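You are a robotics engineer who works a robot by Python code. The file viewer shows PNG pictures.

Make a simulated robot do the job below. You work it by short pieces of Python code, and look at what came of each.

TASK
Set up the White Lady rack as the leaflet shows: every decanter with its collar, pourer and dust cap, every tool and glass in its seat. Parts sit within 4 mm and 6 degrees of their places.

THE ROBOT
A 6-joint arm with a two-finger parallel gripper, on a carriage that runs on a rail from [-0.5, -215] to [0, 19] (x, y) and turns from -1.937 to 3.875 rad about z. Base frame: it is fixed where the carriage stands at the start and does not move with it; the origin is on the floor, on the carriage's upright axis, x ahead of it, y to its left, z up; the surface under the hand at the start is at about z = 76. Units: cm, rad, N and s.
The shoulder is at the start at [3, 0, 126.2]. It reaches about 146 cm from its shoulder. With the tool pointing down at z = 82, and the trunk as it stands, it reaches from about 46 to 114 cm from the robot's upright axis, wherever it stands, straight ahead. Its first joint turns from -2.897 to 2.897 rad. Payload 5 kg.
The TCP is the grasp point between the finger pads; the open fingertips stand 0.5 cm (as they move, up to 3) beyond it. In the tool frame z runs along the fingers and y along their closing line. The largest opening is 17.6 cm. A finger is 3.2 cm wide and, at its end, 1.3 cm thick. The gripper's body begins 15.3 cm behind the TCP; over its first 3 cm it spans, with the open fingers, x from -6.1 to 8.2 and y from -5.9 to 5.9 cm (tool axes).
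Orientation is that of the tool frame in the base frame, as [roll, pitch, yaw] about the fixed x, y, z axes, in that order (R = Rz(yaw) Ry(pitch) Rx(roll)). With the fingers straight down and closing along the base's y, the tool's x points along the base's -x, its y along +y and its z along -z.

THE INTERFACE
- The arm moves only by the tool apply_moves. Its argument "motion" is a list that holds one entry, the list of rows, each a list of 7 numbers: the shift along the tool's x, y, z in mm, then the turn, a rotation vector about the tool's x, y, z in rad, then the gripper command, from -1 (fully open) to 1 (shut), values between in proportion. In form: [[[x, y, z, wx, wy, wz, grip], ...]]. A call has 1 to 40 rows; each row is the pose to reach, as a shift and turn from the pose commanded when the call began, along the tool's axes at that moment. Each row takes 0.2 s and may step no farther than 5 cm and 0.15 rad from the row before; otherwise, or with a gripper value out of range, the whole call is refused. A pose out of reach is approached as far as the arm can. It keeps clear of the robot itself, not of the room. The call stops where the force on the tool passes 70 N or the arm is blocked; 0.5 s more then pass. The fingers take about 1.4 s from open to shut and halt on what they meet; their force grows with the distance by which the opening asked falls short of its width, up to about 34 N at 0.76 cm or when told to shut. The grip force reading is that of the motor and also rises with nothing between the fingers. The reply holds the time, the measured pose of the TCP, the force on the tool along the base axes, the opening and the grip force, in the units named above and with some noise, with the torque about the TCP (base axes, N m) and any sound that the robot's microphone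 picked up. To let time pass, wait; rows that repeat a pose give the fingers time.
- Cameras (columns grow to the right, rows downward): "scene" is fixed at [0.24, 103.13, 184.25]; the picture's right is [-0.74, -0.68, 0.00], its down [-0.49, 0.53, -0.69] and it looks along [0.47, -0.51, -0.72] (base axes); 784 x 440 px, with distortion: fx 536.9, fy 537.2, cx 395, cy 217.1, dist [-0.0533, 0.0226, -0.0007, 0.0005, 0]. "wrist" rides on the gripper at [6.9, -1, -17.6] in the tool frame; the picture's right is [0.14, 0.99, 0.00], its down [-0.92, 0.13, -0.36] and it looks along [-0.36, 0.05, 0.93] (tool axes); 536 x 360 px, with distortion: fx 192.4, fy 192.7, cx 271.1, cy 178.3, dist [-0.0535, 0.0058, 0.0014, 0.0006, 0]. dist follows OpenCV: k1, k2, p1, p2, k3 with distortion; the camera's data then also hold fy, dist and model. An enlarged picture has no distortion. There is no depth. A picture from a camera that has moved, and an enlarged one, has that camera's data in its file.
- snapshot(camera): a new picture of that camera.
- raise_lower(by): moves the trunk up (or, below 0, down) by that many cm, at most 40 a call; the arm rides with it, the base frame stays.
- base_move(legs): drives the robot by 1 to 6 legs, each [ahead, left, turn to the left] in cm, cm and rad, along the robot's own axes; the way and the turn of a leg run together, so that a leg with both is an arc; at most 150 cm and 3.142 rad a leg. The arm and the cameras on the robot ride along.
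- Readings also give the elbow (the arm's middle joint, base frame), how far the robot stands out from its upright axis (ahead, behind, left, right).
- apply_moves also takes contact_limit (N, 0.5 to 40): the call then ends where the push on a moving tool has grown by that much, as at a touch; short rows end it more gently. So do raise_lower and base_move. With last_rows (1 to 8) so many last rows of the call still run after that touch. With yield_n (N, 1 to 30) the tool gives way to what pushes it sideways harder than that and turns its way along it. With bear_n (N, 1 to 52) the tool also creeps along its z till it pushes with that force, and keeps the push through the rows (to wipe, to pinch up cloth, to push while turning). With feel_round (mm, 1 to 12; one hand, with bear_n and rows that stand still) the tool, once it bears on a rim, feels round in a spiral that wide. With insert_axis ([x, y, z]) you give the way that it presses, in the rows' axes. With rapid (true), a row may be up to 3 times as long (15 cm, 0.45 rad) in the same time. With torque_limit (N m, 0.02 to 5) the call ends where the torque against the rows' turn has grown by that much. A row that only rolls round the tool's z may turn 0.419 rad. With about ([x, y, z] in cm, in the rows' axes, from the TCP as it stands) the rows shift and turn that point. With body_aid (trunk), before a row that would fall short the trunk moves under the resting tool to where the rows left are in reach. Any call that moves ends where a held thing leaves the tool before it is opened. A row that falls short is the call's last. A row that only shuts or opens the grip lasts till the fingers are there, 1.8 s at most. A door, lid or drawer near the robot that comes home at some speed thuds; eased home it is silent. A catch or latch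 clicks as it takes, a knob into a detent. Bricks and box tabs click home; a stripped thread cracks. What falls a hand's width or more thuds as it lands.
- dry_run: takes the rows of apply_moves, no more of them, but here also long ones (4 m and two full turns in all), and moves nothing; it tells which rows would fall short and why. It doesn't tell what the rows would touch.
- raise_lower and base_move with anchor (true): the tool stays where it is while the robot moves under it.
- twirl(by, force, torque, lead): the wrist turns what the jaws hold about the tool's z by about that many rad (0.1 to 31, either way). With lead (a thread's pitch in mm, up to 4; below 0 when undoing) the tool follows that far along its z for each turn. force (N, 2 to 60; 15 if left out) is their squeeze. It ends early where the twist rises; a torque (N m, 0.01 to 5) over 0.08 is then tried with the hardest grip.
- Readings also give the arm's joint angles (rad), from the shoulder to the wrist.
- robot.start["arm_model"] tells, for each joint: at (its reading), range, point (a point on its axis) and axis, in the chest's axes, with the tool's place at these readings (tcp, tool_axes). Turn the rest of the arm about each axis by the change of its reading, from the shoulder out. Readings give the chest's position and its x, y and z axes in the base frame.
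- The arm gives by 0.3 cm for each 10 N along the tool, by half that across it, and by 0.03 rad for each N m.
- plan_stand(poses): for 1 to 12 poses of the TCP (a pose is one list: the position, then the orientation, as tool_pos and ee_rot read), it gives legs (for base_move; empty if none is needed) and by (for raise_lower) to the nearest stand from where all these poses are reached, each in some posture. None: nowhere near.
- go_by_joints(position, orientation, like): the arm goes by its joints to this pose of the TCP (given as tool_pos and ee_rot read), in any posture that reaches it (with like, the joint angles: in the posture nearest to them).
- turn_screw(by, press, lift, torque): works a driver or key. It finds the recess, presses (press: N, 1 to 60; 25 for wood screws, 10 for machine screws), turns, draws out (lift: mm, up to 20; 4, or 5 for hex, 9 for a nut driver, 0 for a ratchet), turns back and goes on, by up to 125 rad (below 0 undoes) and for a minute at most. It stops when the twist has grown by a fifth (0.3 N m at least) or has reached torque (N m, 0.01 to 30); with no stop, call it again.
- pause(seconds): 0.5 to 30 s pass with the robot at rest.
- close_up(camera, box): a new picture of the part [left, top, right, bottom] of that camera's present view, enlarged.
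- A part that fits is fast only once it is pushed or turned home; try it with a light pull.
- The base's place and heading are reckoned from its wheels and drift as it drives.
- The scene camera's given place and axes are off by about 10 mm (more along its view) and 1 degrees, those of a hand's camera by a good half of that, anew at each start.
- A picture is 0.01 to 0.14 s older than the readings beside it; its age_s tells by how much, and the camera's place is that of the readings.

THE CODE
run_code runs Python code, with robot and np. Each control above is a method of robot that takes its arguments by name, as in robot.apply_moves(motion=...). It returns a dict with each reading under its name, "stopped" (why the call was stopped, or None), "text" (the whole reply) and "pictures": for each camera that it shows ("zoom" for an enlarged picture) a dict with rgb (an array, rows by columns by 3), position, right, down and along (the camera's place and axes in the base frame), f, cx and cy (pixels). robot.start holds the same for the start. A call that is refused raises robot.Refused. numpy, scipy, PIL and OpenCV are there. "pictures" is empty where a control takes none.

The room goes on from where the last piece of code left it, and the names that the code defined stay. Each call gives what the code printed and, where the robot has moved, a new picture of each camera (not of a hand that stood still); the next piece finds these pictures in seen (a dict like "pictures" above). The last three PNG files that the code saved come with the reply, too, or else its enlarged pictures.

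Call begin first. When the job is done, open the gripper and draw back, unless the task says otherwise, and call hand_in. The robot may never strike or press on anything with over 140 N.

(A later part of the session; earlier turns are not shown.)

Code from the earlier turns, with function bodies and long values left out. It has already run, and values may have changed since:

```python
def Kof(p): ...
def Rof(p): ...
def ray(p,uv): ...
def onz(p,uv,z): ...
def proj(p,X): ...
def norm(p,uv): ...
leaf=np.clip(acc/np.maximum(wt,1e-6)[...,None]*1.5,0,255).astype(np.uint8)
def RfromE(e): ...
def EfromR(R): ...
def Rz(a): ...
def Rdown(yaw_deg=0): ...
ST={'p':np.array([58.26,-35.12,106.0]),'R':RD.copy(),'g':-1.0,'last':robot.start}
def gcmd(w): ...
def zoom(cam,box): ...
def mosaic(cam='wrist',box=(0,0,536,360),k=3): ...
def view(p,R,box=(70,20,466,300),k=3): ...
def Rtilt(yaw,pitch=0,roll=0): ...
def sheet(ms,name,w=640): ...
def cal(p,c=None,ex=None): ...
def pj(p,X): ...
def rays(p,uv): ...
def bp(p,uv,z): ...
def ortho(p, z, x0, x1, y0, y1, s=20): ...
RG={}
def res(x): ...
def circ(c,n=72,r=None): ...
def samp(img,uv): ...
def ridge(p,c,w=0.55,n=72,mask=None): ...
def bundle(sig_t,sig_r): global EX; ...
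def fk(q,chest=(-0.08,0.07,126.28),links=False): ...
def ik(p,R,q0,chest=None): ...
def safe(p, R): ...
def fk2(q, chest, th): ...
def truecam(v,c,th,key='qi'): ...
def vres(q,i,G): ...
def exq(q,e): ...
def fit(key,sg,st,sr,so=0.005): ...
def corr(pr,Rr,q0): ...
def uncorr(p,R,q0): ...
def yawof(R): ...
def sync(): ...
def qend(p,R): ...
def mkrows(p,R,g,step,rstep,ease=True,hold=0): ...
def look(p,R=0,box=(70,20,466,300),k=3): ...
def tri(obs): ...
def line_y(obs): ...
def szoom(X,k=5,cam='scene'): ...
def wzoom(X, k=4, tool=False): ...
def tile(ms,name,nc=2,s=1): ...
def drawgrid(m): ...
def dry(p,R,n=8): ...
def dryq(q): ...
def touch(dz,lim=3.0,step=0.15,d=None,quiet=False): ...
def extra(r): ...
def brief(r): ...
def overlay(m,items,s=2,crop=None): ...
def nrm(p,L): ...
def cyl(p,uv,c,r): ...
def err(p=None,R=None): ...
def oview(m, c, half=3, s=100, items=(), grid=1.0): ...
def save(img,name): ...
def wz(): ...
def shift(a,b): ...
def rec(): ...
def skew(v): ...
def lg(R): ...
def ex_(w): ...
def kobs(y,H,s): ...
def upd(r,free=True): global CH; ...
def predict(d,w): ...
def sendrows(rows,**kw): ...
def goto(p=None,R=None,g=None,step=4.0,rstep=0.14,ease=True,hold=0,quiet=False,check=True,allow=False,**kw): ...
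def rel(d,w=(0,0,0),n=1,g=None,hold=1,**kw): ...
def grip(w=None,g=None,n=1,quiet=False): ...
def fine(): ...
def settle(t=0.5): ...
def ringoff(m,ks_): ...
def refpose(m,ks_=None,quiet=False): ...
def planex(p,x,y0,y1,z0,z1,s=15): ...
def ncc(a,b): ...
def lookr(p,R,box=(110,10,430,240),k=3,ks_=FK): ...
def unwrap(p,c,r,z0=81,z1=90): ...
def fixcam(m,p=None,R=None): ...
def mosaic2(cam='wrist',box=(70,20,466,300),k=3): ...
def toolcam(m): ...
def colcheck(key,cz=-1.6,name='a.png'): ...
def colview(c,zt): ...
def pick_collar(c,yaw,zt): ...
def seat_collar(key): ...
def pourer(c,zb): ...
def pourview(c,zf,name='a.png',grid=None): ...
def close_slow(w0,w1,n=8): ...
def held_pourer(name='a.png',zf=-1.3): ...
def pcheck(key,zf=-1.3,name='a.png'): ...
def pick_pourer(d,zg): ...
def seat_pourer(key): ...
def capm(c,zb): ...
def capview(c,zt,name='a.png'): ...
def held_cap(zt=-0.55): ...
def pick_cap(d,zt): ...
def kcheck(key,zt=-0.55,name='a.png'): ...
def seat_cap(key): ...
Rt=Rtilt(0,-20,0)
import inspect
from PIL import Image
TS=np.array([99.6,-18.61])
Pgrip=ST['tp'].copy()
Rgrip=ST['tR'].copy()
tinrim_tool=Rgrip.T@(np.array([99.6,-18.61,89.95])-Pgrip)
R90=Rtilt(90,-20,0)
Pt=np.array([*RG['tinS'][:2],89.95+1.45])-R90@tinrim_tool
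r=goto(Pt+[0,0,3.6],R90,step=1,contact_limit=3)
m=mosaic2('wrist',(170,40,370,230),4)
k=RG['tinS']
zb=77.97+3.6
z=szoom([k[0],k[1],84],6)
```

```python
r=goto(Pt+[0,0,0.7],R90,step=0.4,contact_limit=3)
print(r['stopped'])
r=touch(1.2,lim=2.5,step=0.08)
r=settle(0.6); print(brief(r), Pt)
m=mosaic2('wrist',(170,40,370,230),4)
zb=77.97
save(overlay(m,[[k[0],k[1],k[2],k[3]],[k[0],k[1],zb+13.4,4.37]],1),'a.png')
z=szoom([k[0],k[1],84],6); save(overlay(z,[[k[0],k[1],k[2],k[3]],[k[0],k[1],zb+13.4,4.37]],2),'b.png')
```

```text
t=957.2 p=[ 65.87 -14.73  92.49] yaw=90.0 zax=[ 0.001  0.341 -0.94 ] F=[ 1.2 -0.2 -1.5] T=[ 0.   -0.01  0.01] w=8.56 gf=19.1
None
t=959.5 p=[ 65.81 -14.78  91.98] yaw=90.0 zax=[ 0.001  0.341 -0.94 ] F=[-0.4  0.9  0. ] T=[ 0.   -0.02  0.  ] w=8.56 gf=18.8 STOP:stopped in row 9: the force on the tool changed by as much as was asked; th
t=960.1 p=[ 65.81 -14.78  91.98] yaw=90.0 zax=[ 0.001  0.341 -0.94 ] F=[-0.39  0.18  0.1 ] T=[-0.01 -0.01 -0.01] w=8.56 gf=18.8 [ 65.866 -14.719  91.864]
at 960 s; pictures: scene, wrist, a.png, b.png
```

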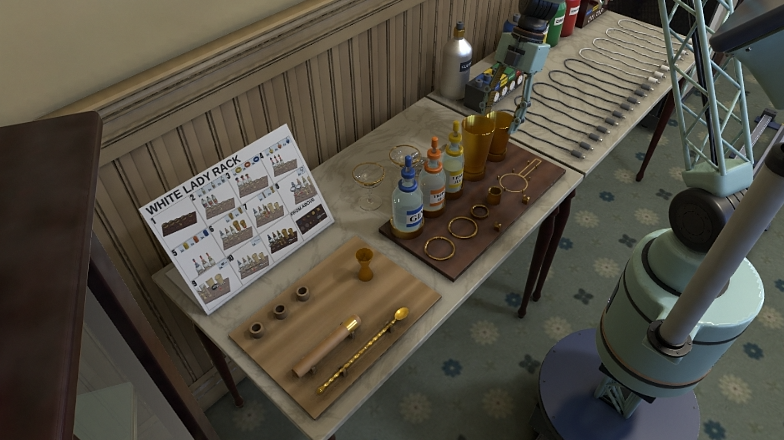

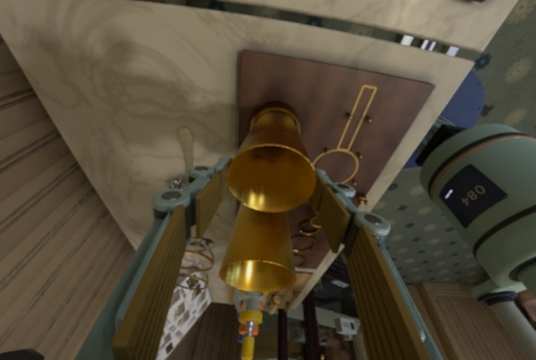

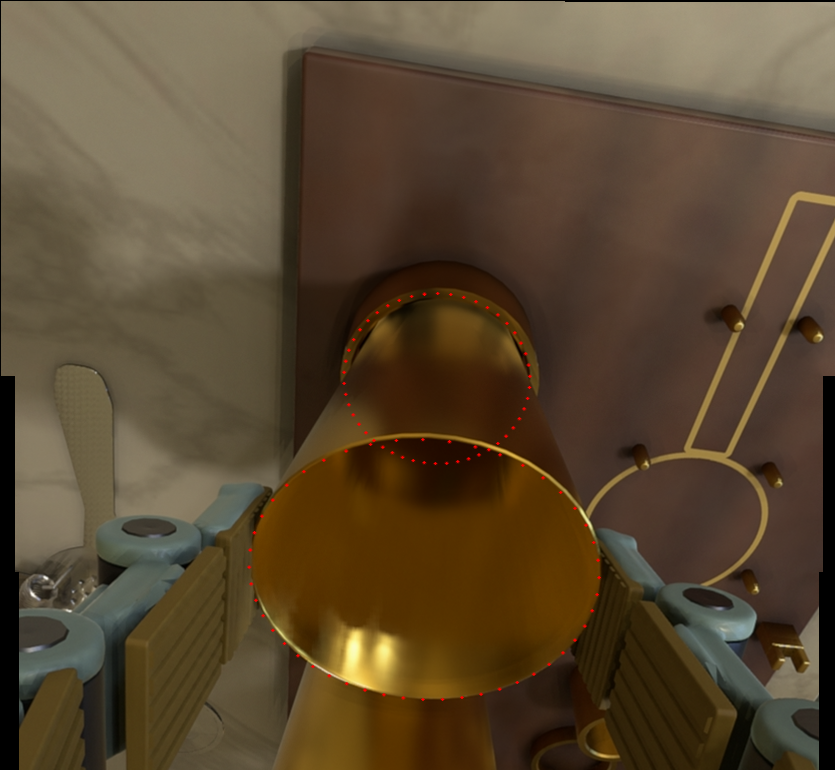

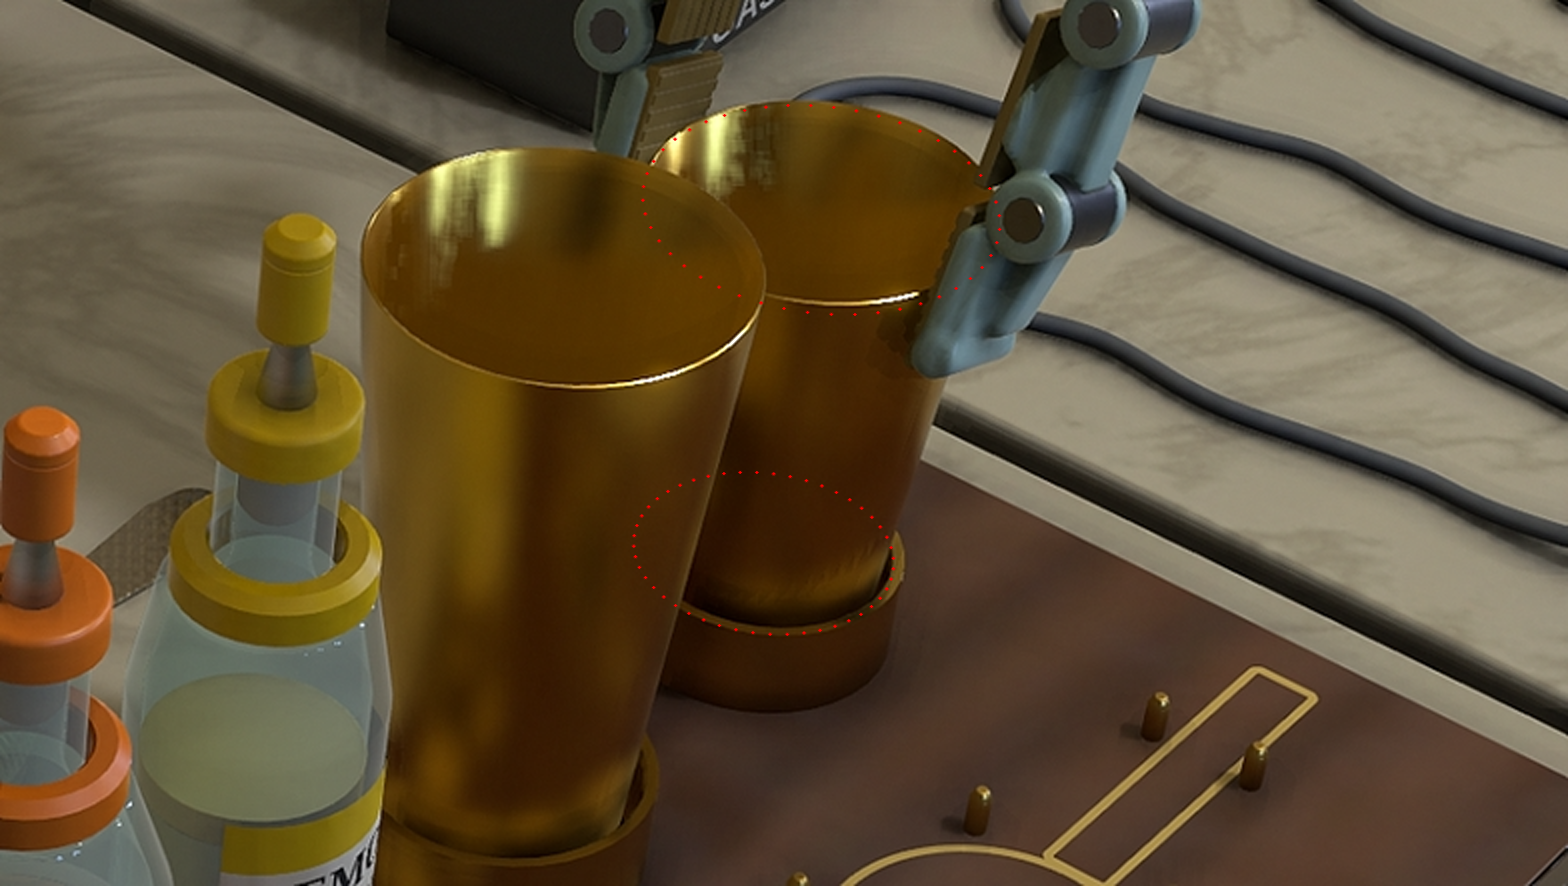

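```python
r=close_slow(8.0,9.0,5)
r=grip(10.0)
r=goto(ST['tp']-R90[:,2]*5,R90,step=1,contact_limit=4)
r=goto([64,-16,104],R90,step=2)
z=szoom([k[0],k[1],84],6); save(overlay(z,[[k[0],k[1],k[2],k[3]],[k[0],k[1],91.5,4.37]],1),'b.png')
m=mosaic2('wrist',(170,40,400,260),4)
save(overlay(m,[[k[0],k[1],k[2],k[3]],[k[0],k[1],91.5,4.37],[*RG['tinL'][:2],95.75,4.7]],2),'a.png')
save(np.array(Image.fromarray(leaf[540:1360,20:1990])),'c.png')
```

```text
t=962.3 p=[ 65.81 -14.78  91.98] yaw=90.0 zax=[ 0.002  0.341 -0.94 ] F=[-0.1  -0.3   0.13] T=[0.   0.   0.02] w=8.96 gf=0.2
t=963.1 p=[ 65.81 -14.78  91.98] yaw=90.0 zax=[ 0.001  0.34  -0.94 ] F=[-0.25  0.06  0.02] T=[0.01 0.01 0.03] w=9.94 gf=0.1
t=965.8 p=[ 65.85 -16.43  96.67] yaw=90.1 zax=[ 0.001  0.341 -0.94 ] F=[ 0.2 -0.4  0.2] T=[-0.04  0.02  0.01] w=9.94 gf=0.0
t=967.4 p=[ 64.01 -16.   104.03] yaw=90.0 zax=[ 0.002  0.341 -0.94 ] F=[ 0.9  1.  -0.6] T=[-0.03  0.02  0.02] w=9.94 gf=0.0
at 967 s; pictures: scene, wrist, b.png, a.png, c.png
```

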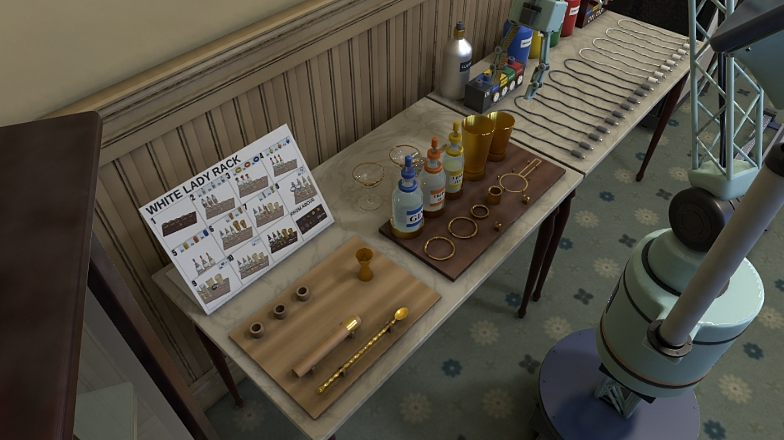

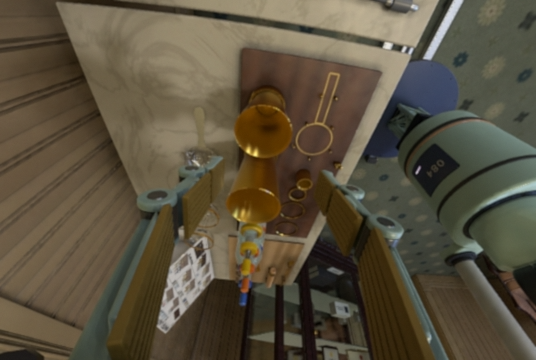

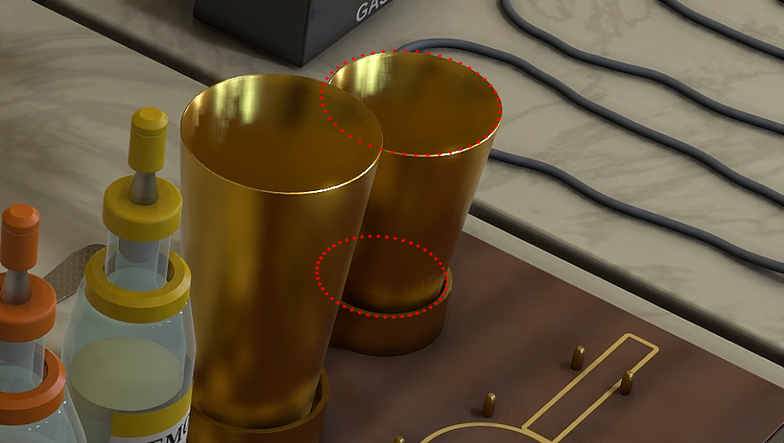

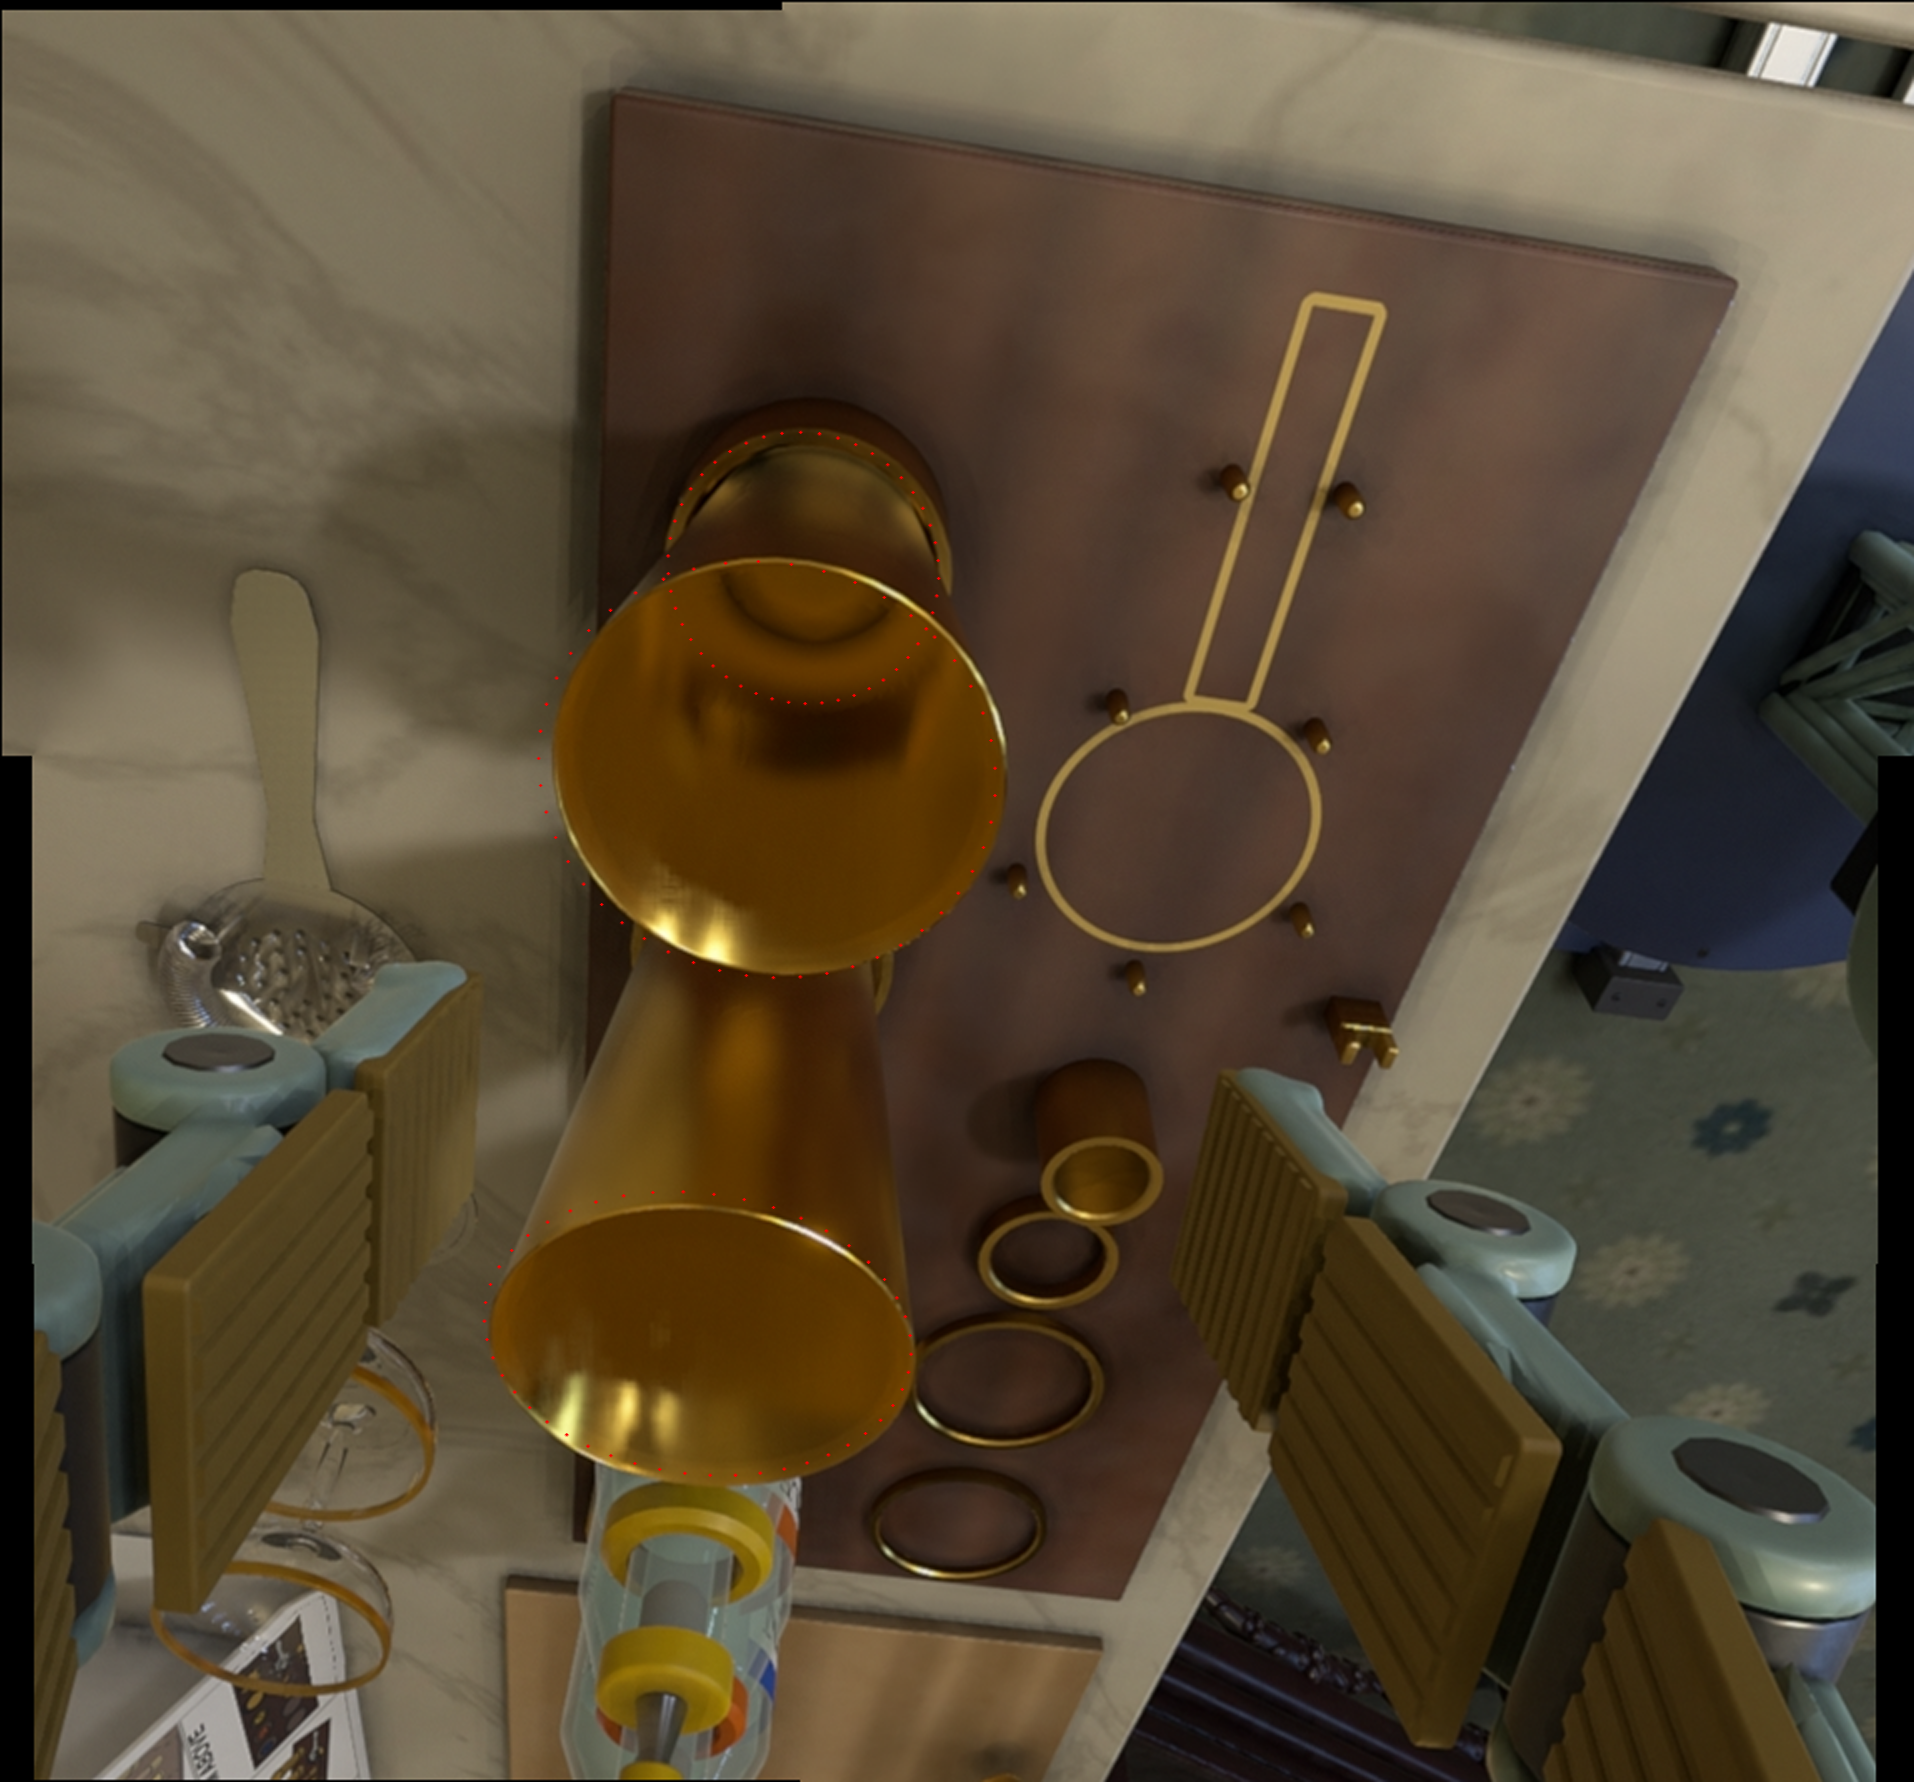

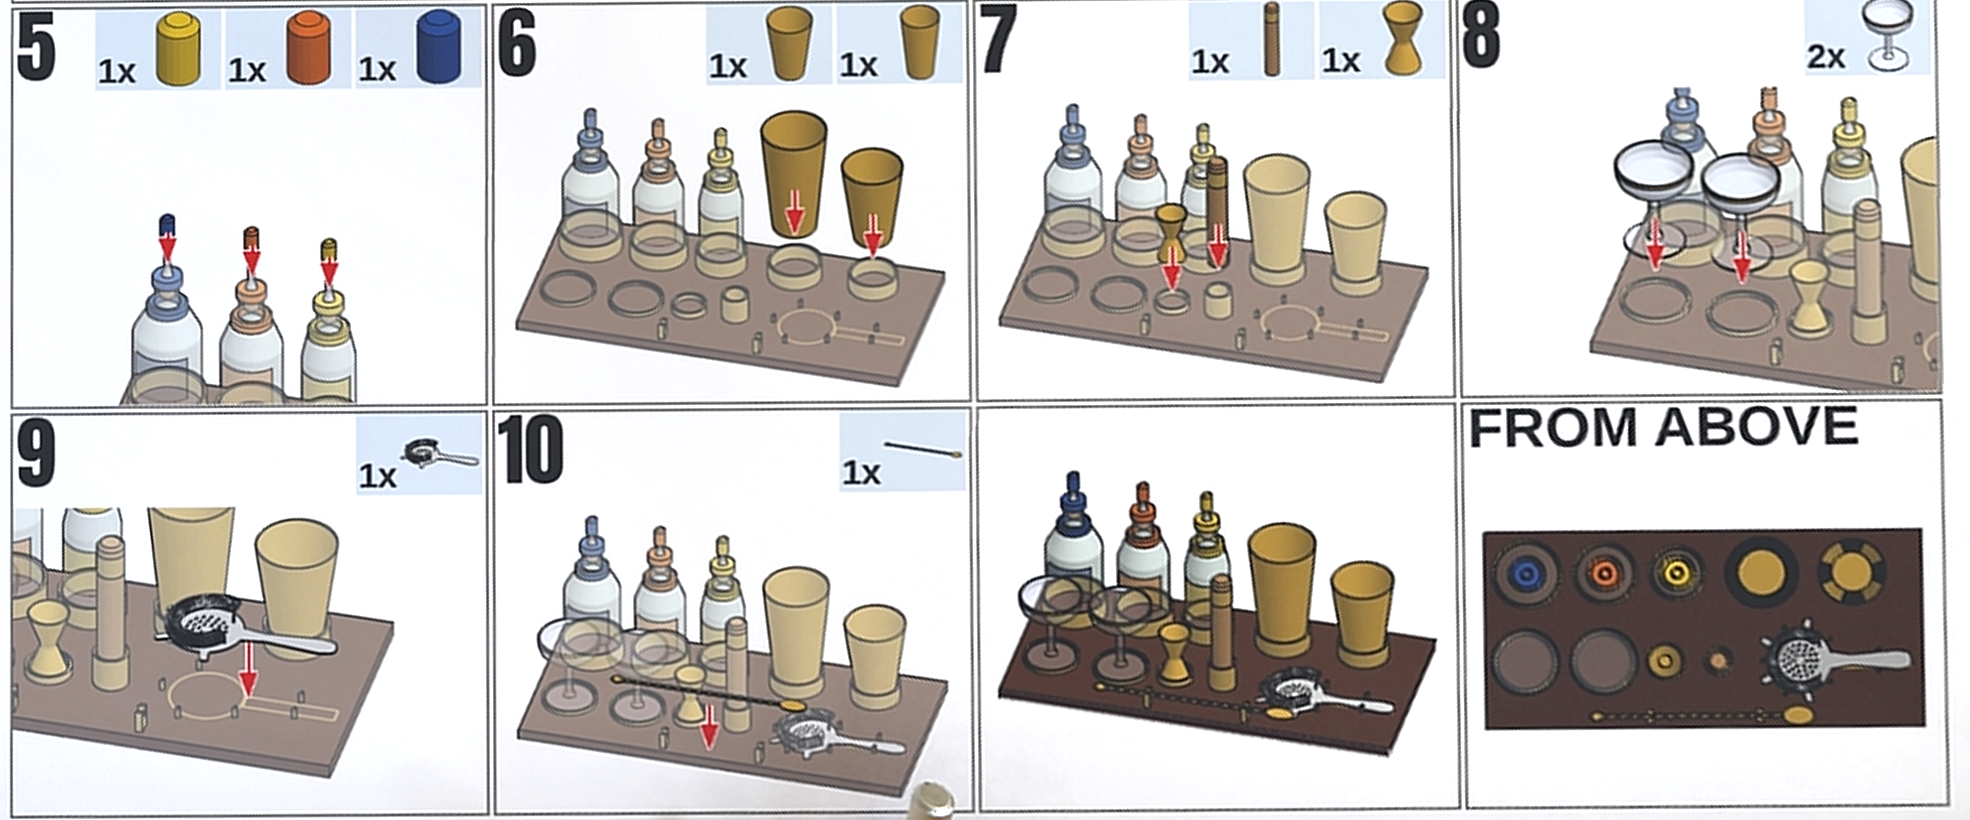

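```python
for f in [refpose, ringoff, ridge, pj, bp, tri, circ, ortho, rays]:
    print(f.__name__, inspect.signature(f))
print(m.keys())
mT=m
m2=refpose(m,['str','mud','jig','cA','cB'])
print(type(m2))
try:
    print(m2['position']-m['position'])
except Exception as e: print(e)
a=oview(m2,(k[0],k[1],91.5),6,60,[[k[0],k[1],91.5,4.37]])
b=oview(m2,(*RG['tinL'][:2],95.75),6,60,[[*RG['tinL'][:2],95.75,4.7]])
c=oview(m2,(k[0],k[1],80.57),6,60,[[k[0],k[1],80.57,3.34]])
print(type(a))
tile([a,b,c],'a.png',3,1)
```

```text
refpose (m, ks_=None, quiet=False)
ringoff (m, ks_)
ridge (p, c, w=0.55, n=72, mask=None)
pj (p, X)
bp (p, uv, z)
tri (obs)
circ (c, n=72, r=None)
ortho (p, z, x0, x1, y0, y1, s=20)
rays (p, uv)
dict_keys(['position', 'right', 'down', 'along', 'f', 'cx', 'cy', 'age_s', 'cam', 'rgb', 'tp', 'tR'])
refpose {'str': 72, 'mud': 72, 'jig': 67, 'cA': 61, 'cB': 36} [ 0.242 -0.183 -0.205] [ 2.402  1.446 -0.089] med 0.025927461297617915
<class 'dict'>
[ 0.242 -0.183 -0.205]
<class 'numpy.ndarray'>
at 967 s; pictures: a.png
```

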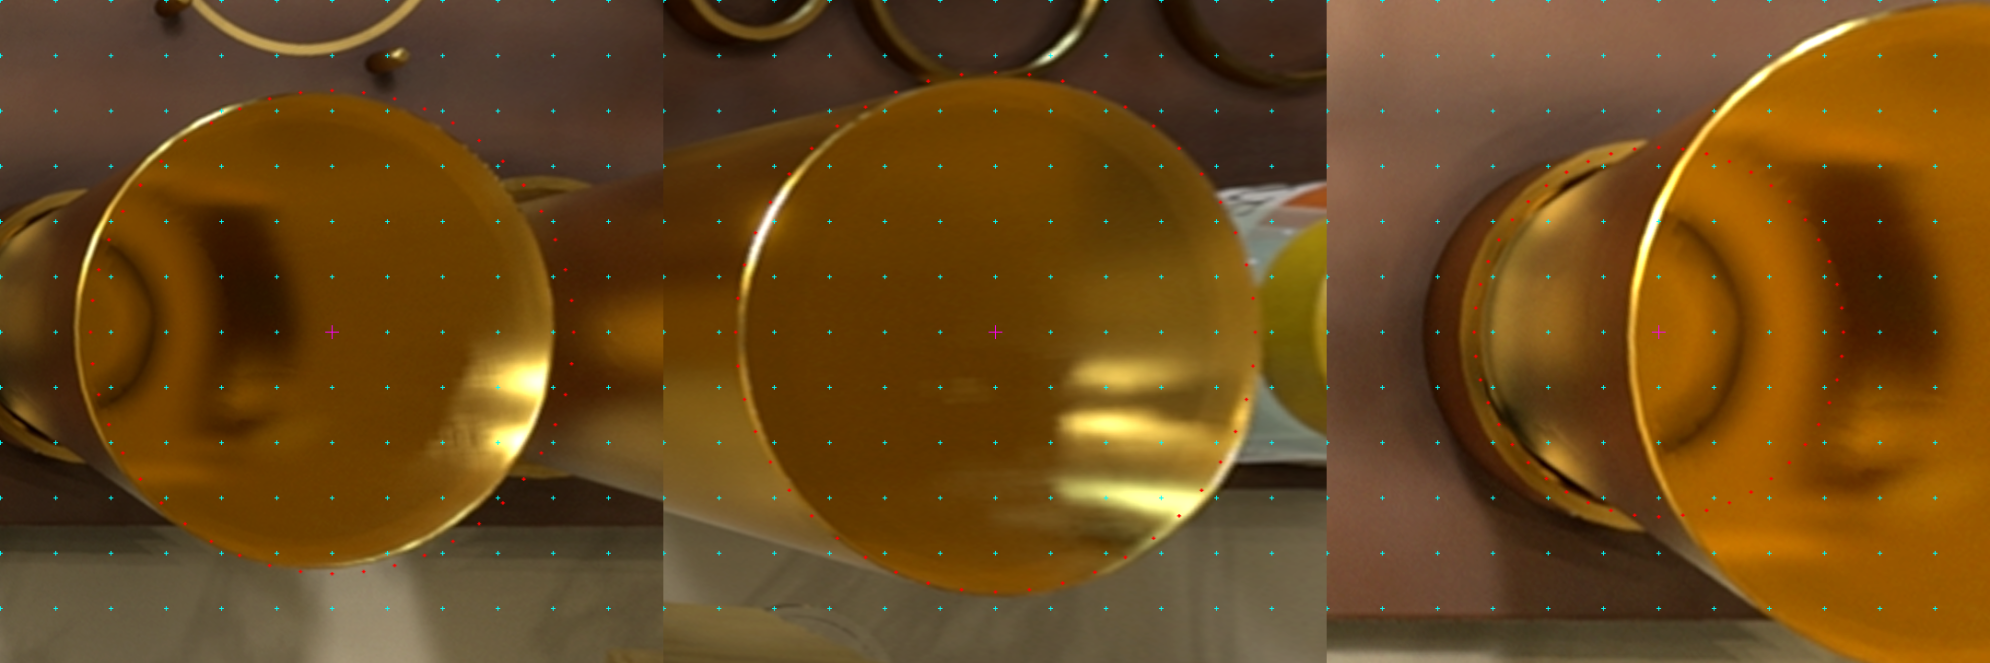

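```python
r=goto([64,-14,111],R90,step=3)
r=goto([62,0,112],Rdown(45),step=4)
r=goto([62,30,112],Rdown(0),step=4)
r=goto([63,46,100],Rdown(0),step=4,g=None)
settle(0.4)
mj=mosaic2('wrist',(120,20,466,260),3)
save(overlay(mj,[[63,46,85.5,2.25],[63,46,77.55,2.0]],1.8),'a.png')
```

```text
t=968.7 p=[ 64.02 -14.01 111.  ] yaw=90.1 zax=[ 0.002  0.339 -0.941] F=[-0.4 -0.2  0.7] T=[ 0.   -0.03  0.01] w=9.94 gf=0.0
t=971.1 p=[ 62.    -0.05 112.01] yaw=45.1 zax=[ 0.001 -0.001 -1.   ] F=[1.  0.1 0.3] T=[0.03 0.04 0.02] w=9.94 gf=0.1
t=973.9 p=[ 62.02  30.01 112.05] yaw=0.0 zax=[ 0.    -0.004 -1.   ] F=[0.7 0.7 0.4] T=[0.05 0.04 0.  ] w=9.94 gf=0.0
t=976.0 p=[ 62.92  46.03 100.15] yaw=0.0 zax=[-0.001 -0.001 -1.   ] F=[0.2 0.4 0.5] T=[ 0.02 -0.02 -0.03] w=9.94 gf=0.1
Traceback (most recent call last):
  File "code109", line 5, in <module>
    settle(0.4)
    ~~~~~~^^^^^
  File "code37", line 82, in settle
    def settle(t=0.5): return upd(robot.pause(seconds=t))
                                  ~~~~~~~~~~~^^^^^^^^^^^
Refused: 0.4 is not a number from 0.5 to 30
at 976 s; pictures: scene, wrist
```

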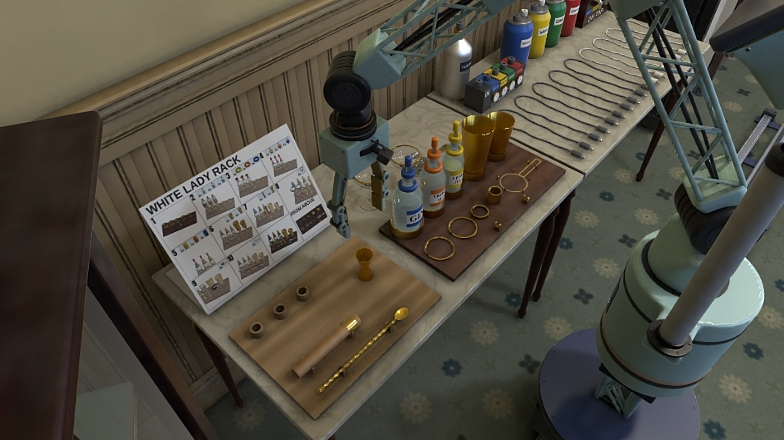

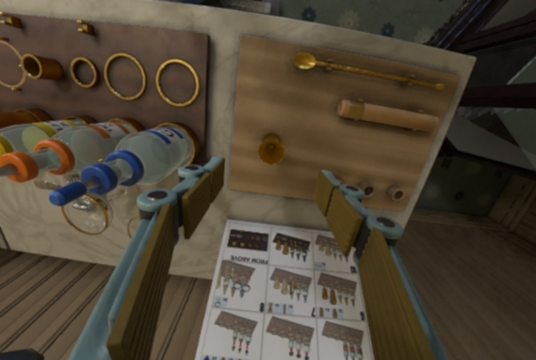

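```python
settle(0.5)
mj=mosaic2('wrist',(120,20,466,260),3)
save(overlay(mj,[[63,46,85.5,2.25],[63,46,77.55,2.0]],1.8),'a.png')
z=wzoom([63,46,85.5],6)
save(oview(z,(63,46,85.5),4,100,[[63,46,85.5,2.25]]),'b.png')
```

```text
at 976 s; pictures: scene, wrist, a.png, b.png
```

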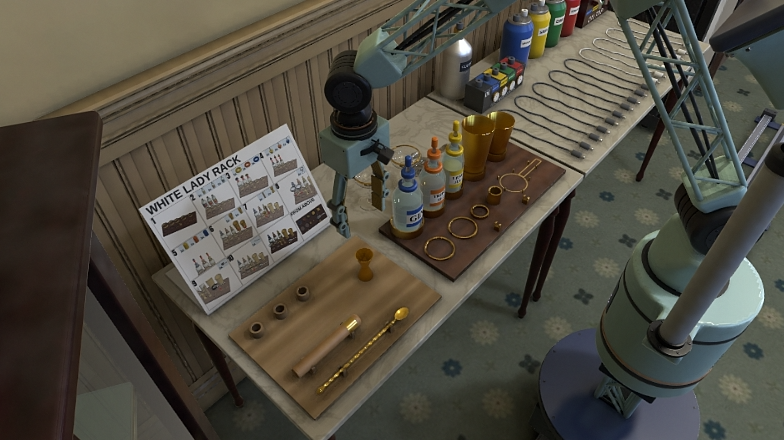

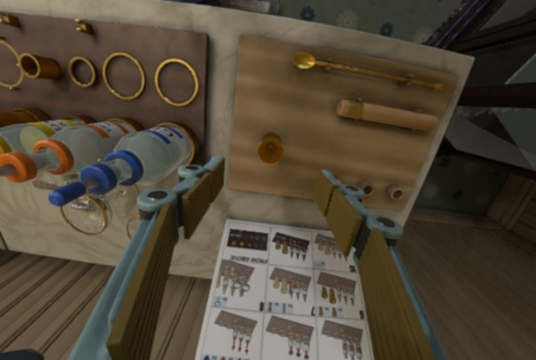

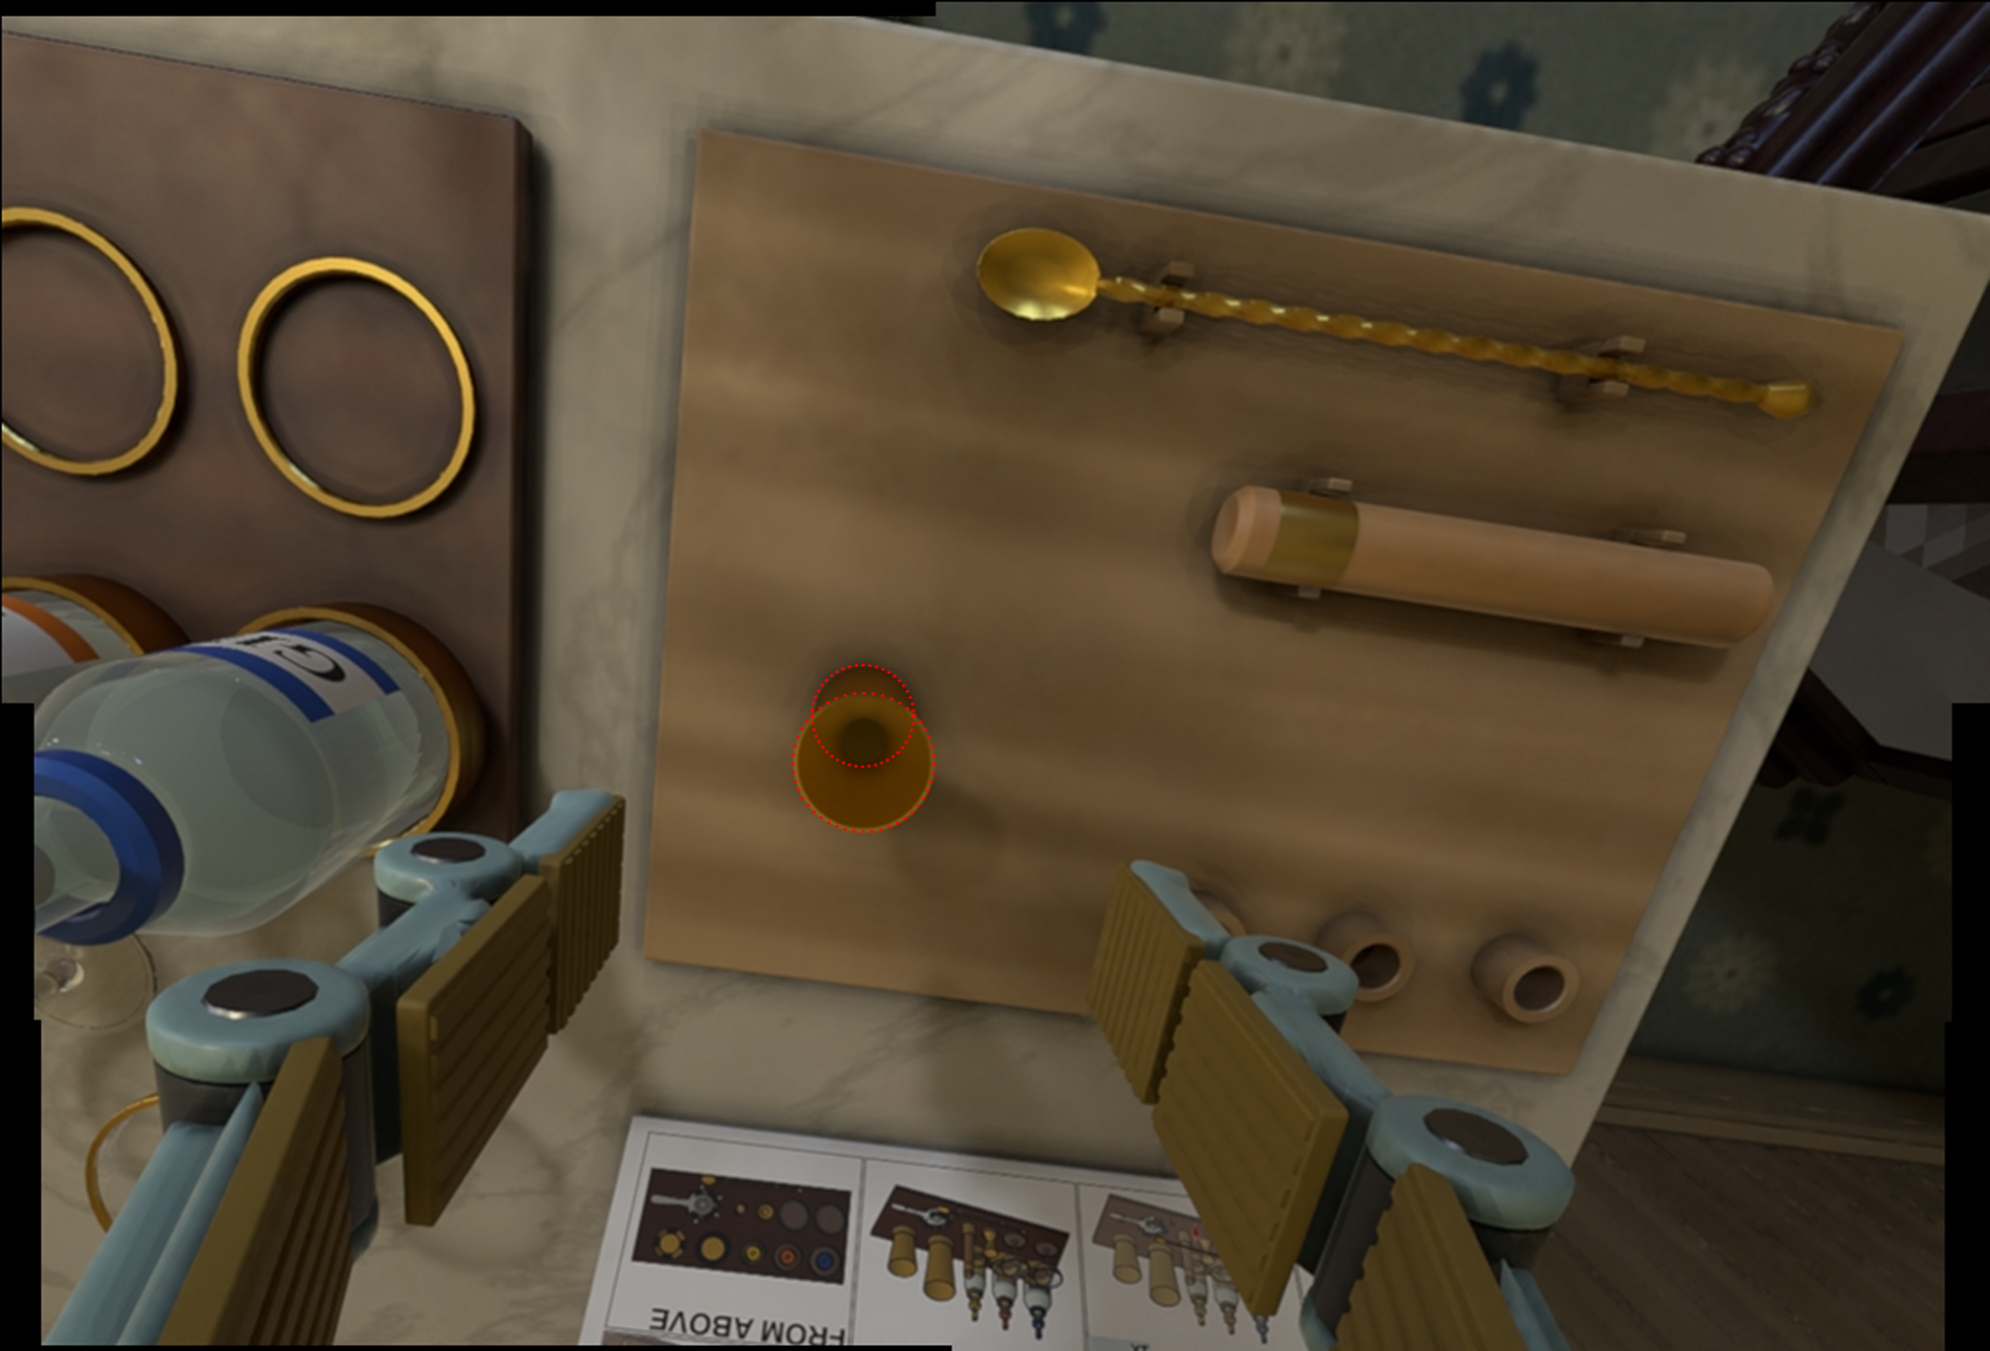

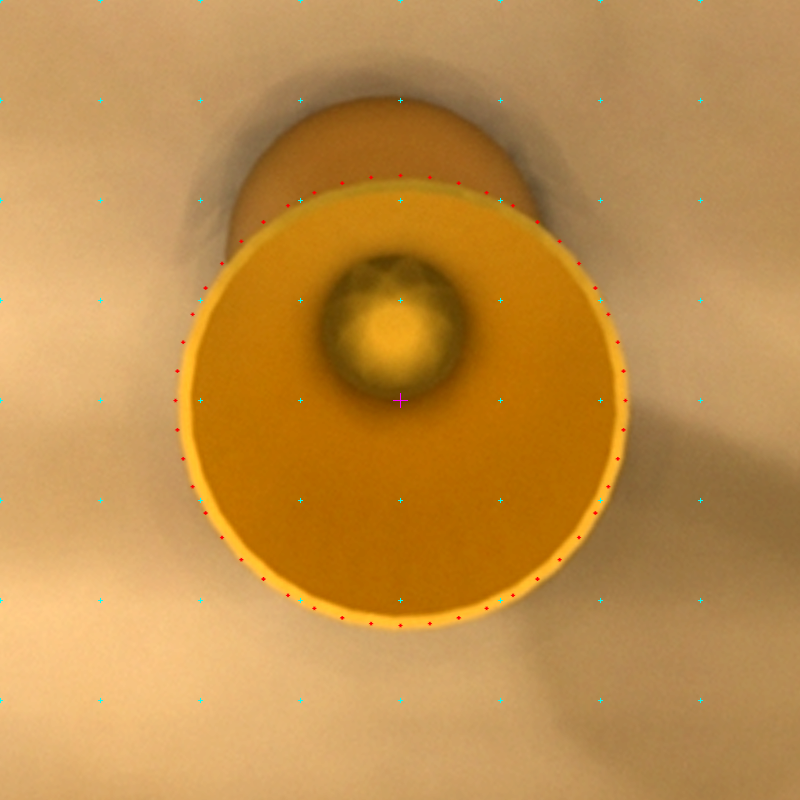

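```python
J=np.array([63.04,46.04])
r=goto([*J,91],Rdown(0),g=gcmd(5.8),step=2.5)
r=goto([*J,86.46],Rdown(0),step=0.8,contact_limit=3)
r=grip(4.9)
z=wzoom([*J,85.5],4)
a=overlay(z,[[*J,85.5,2.25]],1.5)
r=close_slow(4.9,4.0,4)
r=settle(0.5); print(brief(r))
z=wzoom([*J,85.5],4)
b=overlay(z,[[*J,85.5,2.25]],1.5)
tile([a,b],'a.png',2,1)
```

```text
t=978.0 p=[62.95 46.1  91.02] yaw=0.0 zax=[-0.     0.001 -1.   ] F=[-0.6 -0.2  0.1] T=[0.01 0.03 0.02] w=5.76 gf=0.0
t=980.6 p=[63.01 46.04 86.31] yaw=-0.0 zax=[-0.001  0.001 -1.   ] F=[ 0.2  0.  -0.2] T=[-0.01  0.02  0.01] w=5.76 gf=0.1
t=981.4 p=[63.01 46.04 86.31] yaw=-0.0 zax=[-0.001  0.001 -1.   ] F=[ 0.08 -0.18  0.05] T=[-0.01 -0.01  0.03] w=4.87 gf=0.1
t=982.8 p=[63.01 46.04 86.31] yaw=-0.0 zax=[-0.001  0.001 -1.   ] F=[0.42 0.28 0.13] T=[ 0.01 -0.04  0.01] w=4.28 gf=7.7
t=983.3 p=[63.01 46.04 86.31] yaw=-0.0 zax=[-0.001  0.001 -1.   ] F=[-0.21 -0.42 -0.1 ] T=[-0.01  0.01  0.  ] w=4.28 gf=7.2
at 983 s; pictures: scene, wrist, a.png
```

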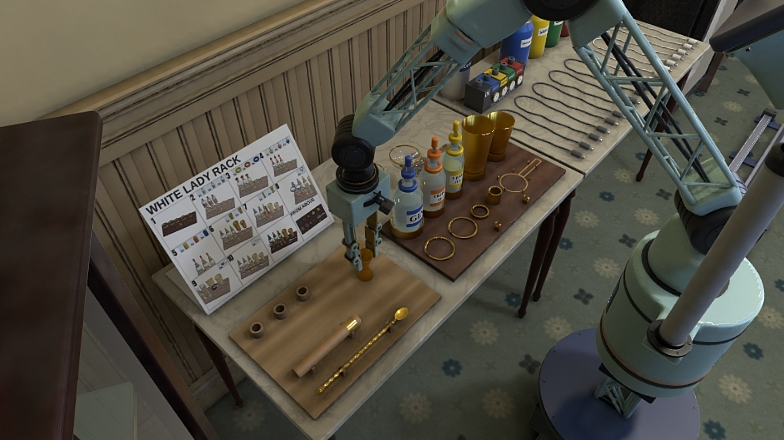

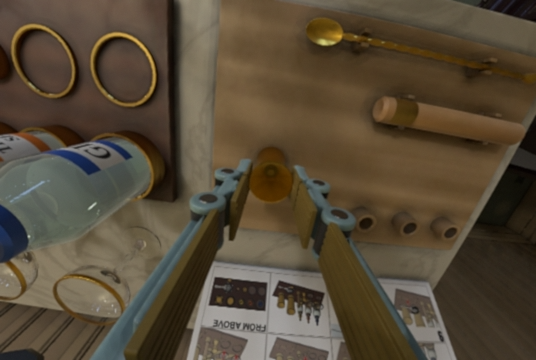

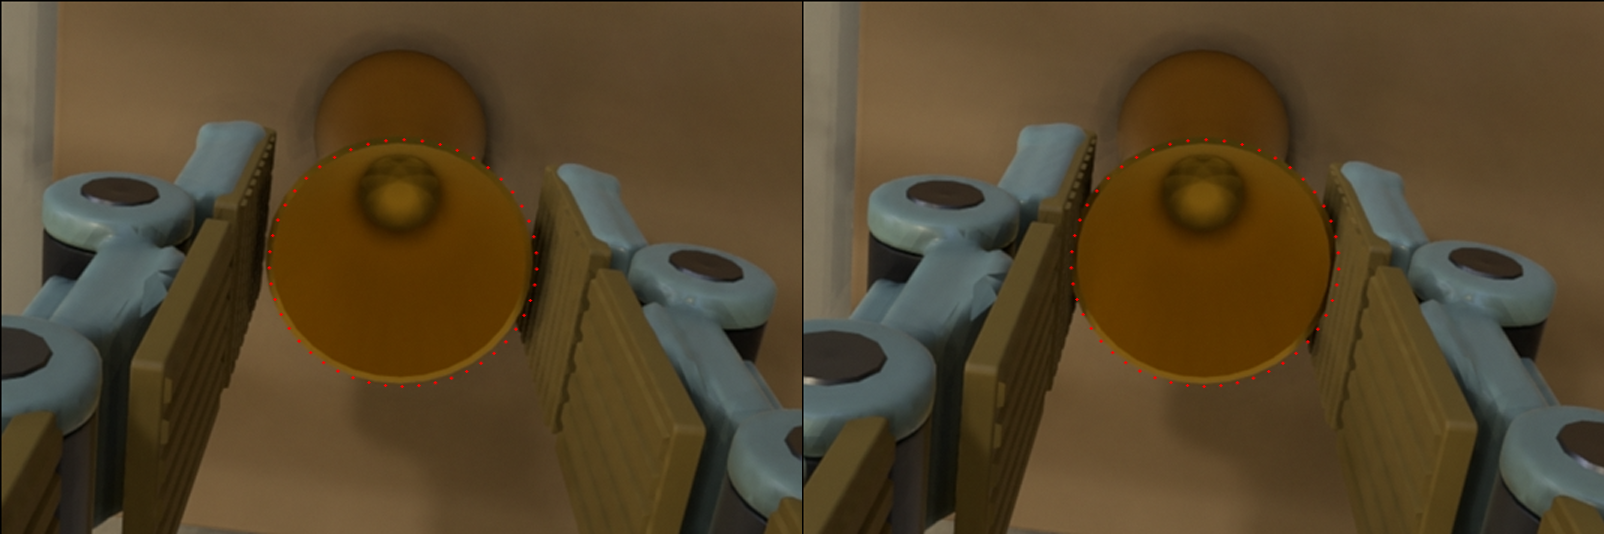

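```python
r=goto([*J,92],Rdown(0),step=1.5)
r=goto([54.4,42,93],Rdown(0),step=3)
k=RG['jig']
r=goto([k[0],k[1],93],Rdown(0),step=3.5)
r=goto([k[0],k[1],88.3],Rdown(0),step=1,contact_limit=3)
settle(0.5)
zb=77.97+ (88.3-86.46-0.42)
z=wzoom([k[0],k[1],80],6)
a=overlay(z,[[k[0],k[1],k[2],k[3]],[k[0],k[1],zb,2.0]],1.5)
z2=szoom([k[0],k[1],81],6)
b=overlay(z2,[[k[0],k[1],k[2],k[3]],[k[0],k[1],zb,2.0]],2)
save(a,'a.png'); save(b,'b.png')
```

```text
t=985.0 p=[63.15 46.01 91.99] yaw=0.0 zax=[ 0.001  0.002 -1.   ] F=[-0.6 -0.3 -0.4] T=[-0.07  0.04  0.  ] w=4.28 gf=7.4
t=986.4 p=[54.46 41.97 92.87] yaw=-0.0 zax=[ 0.004  0.003 -1.   ] F=[ 0.6  0.1 -1.2] T=[-0.03  0.03  0.  ] w=4.28 gf=7.8
t=989.6 p=[54.3   9.36 93.09] yaw=-0.0 zax=[-0.001  0.002 -1.   ] F=[-0.3 -0.6 -0.2] T=[0.02 0.01 0.02] w=4.28 gf=7.5
t=992.1 p=[54.46  9.44 88.31] yaw=-0.0 zax=[-0.003 -0.001 -1.   ] F=[-0.1  0.1  0.1] T=[ 0.02 -0.02  0.01] w=4.28 gf=7.3
at 993 s; pictures: scene, wrist, a.png, b.png
```

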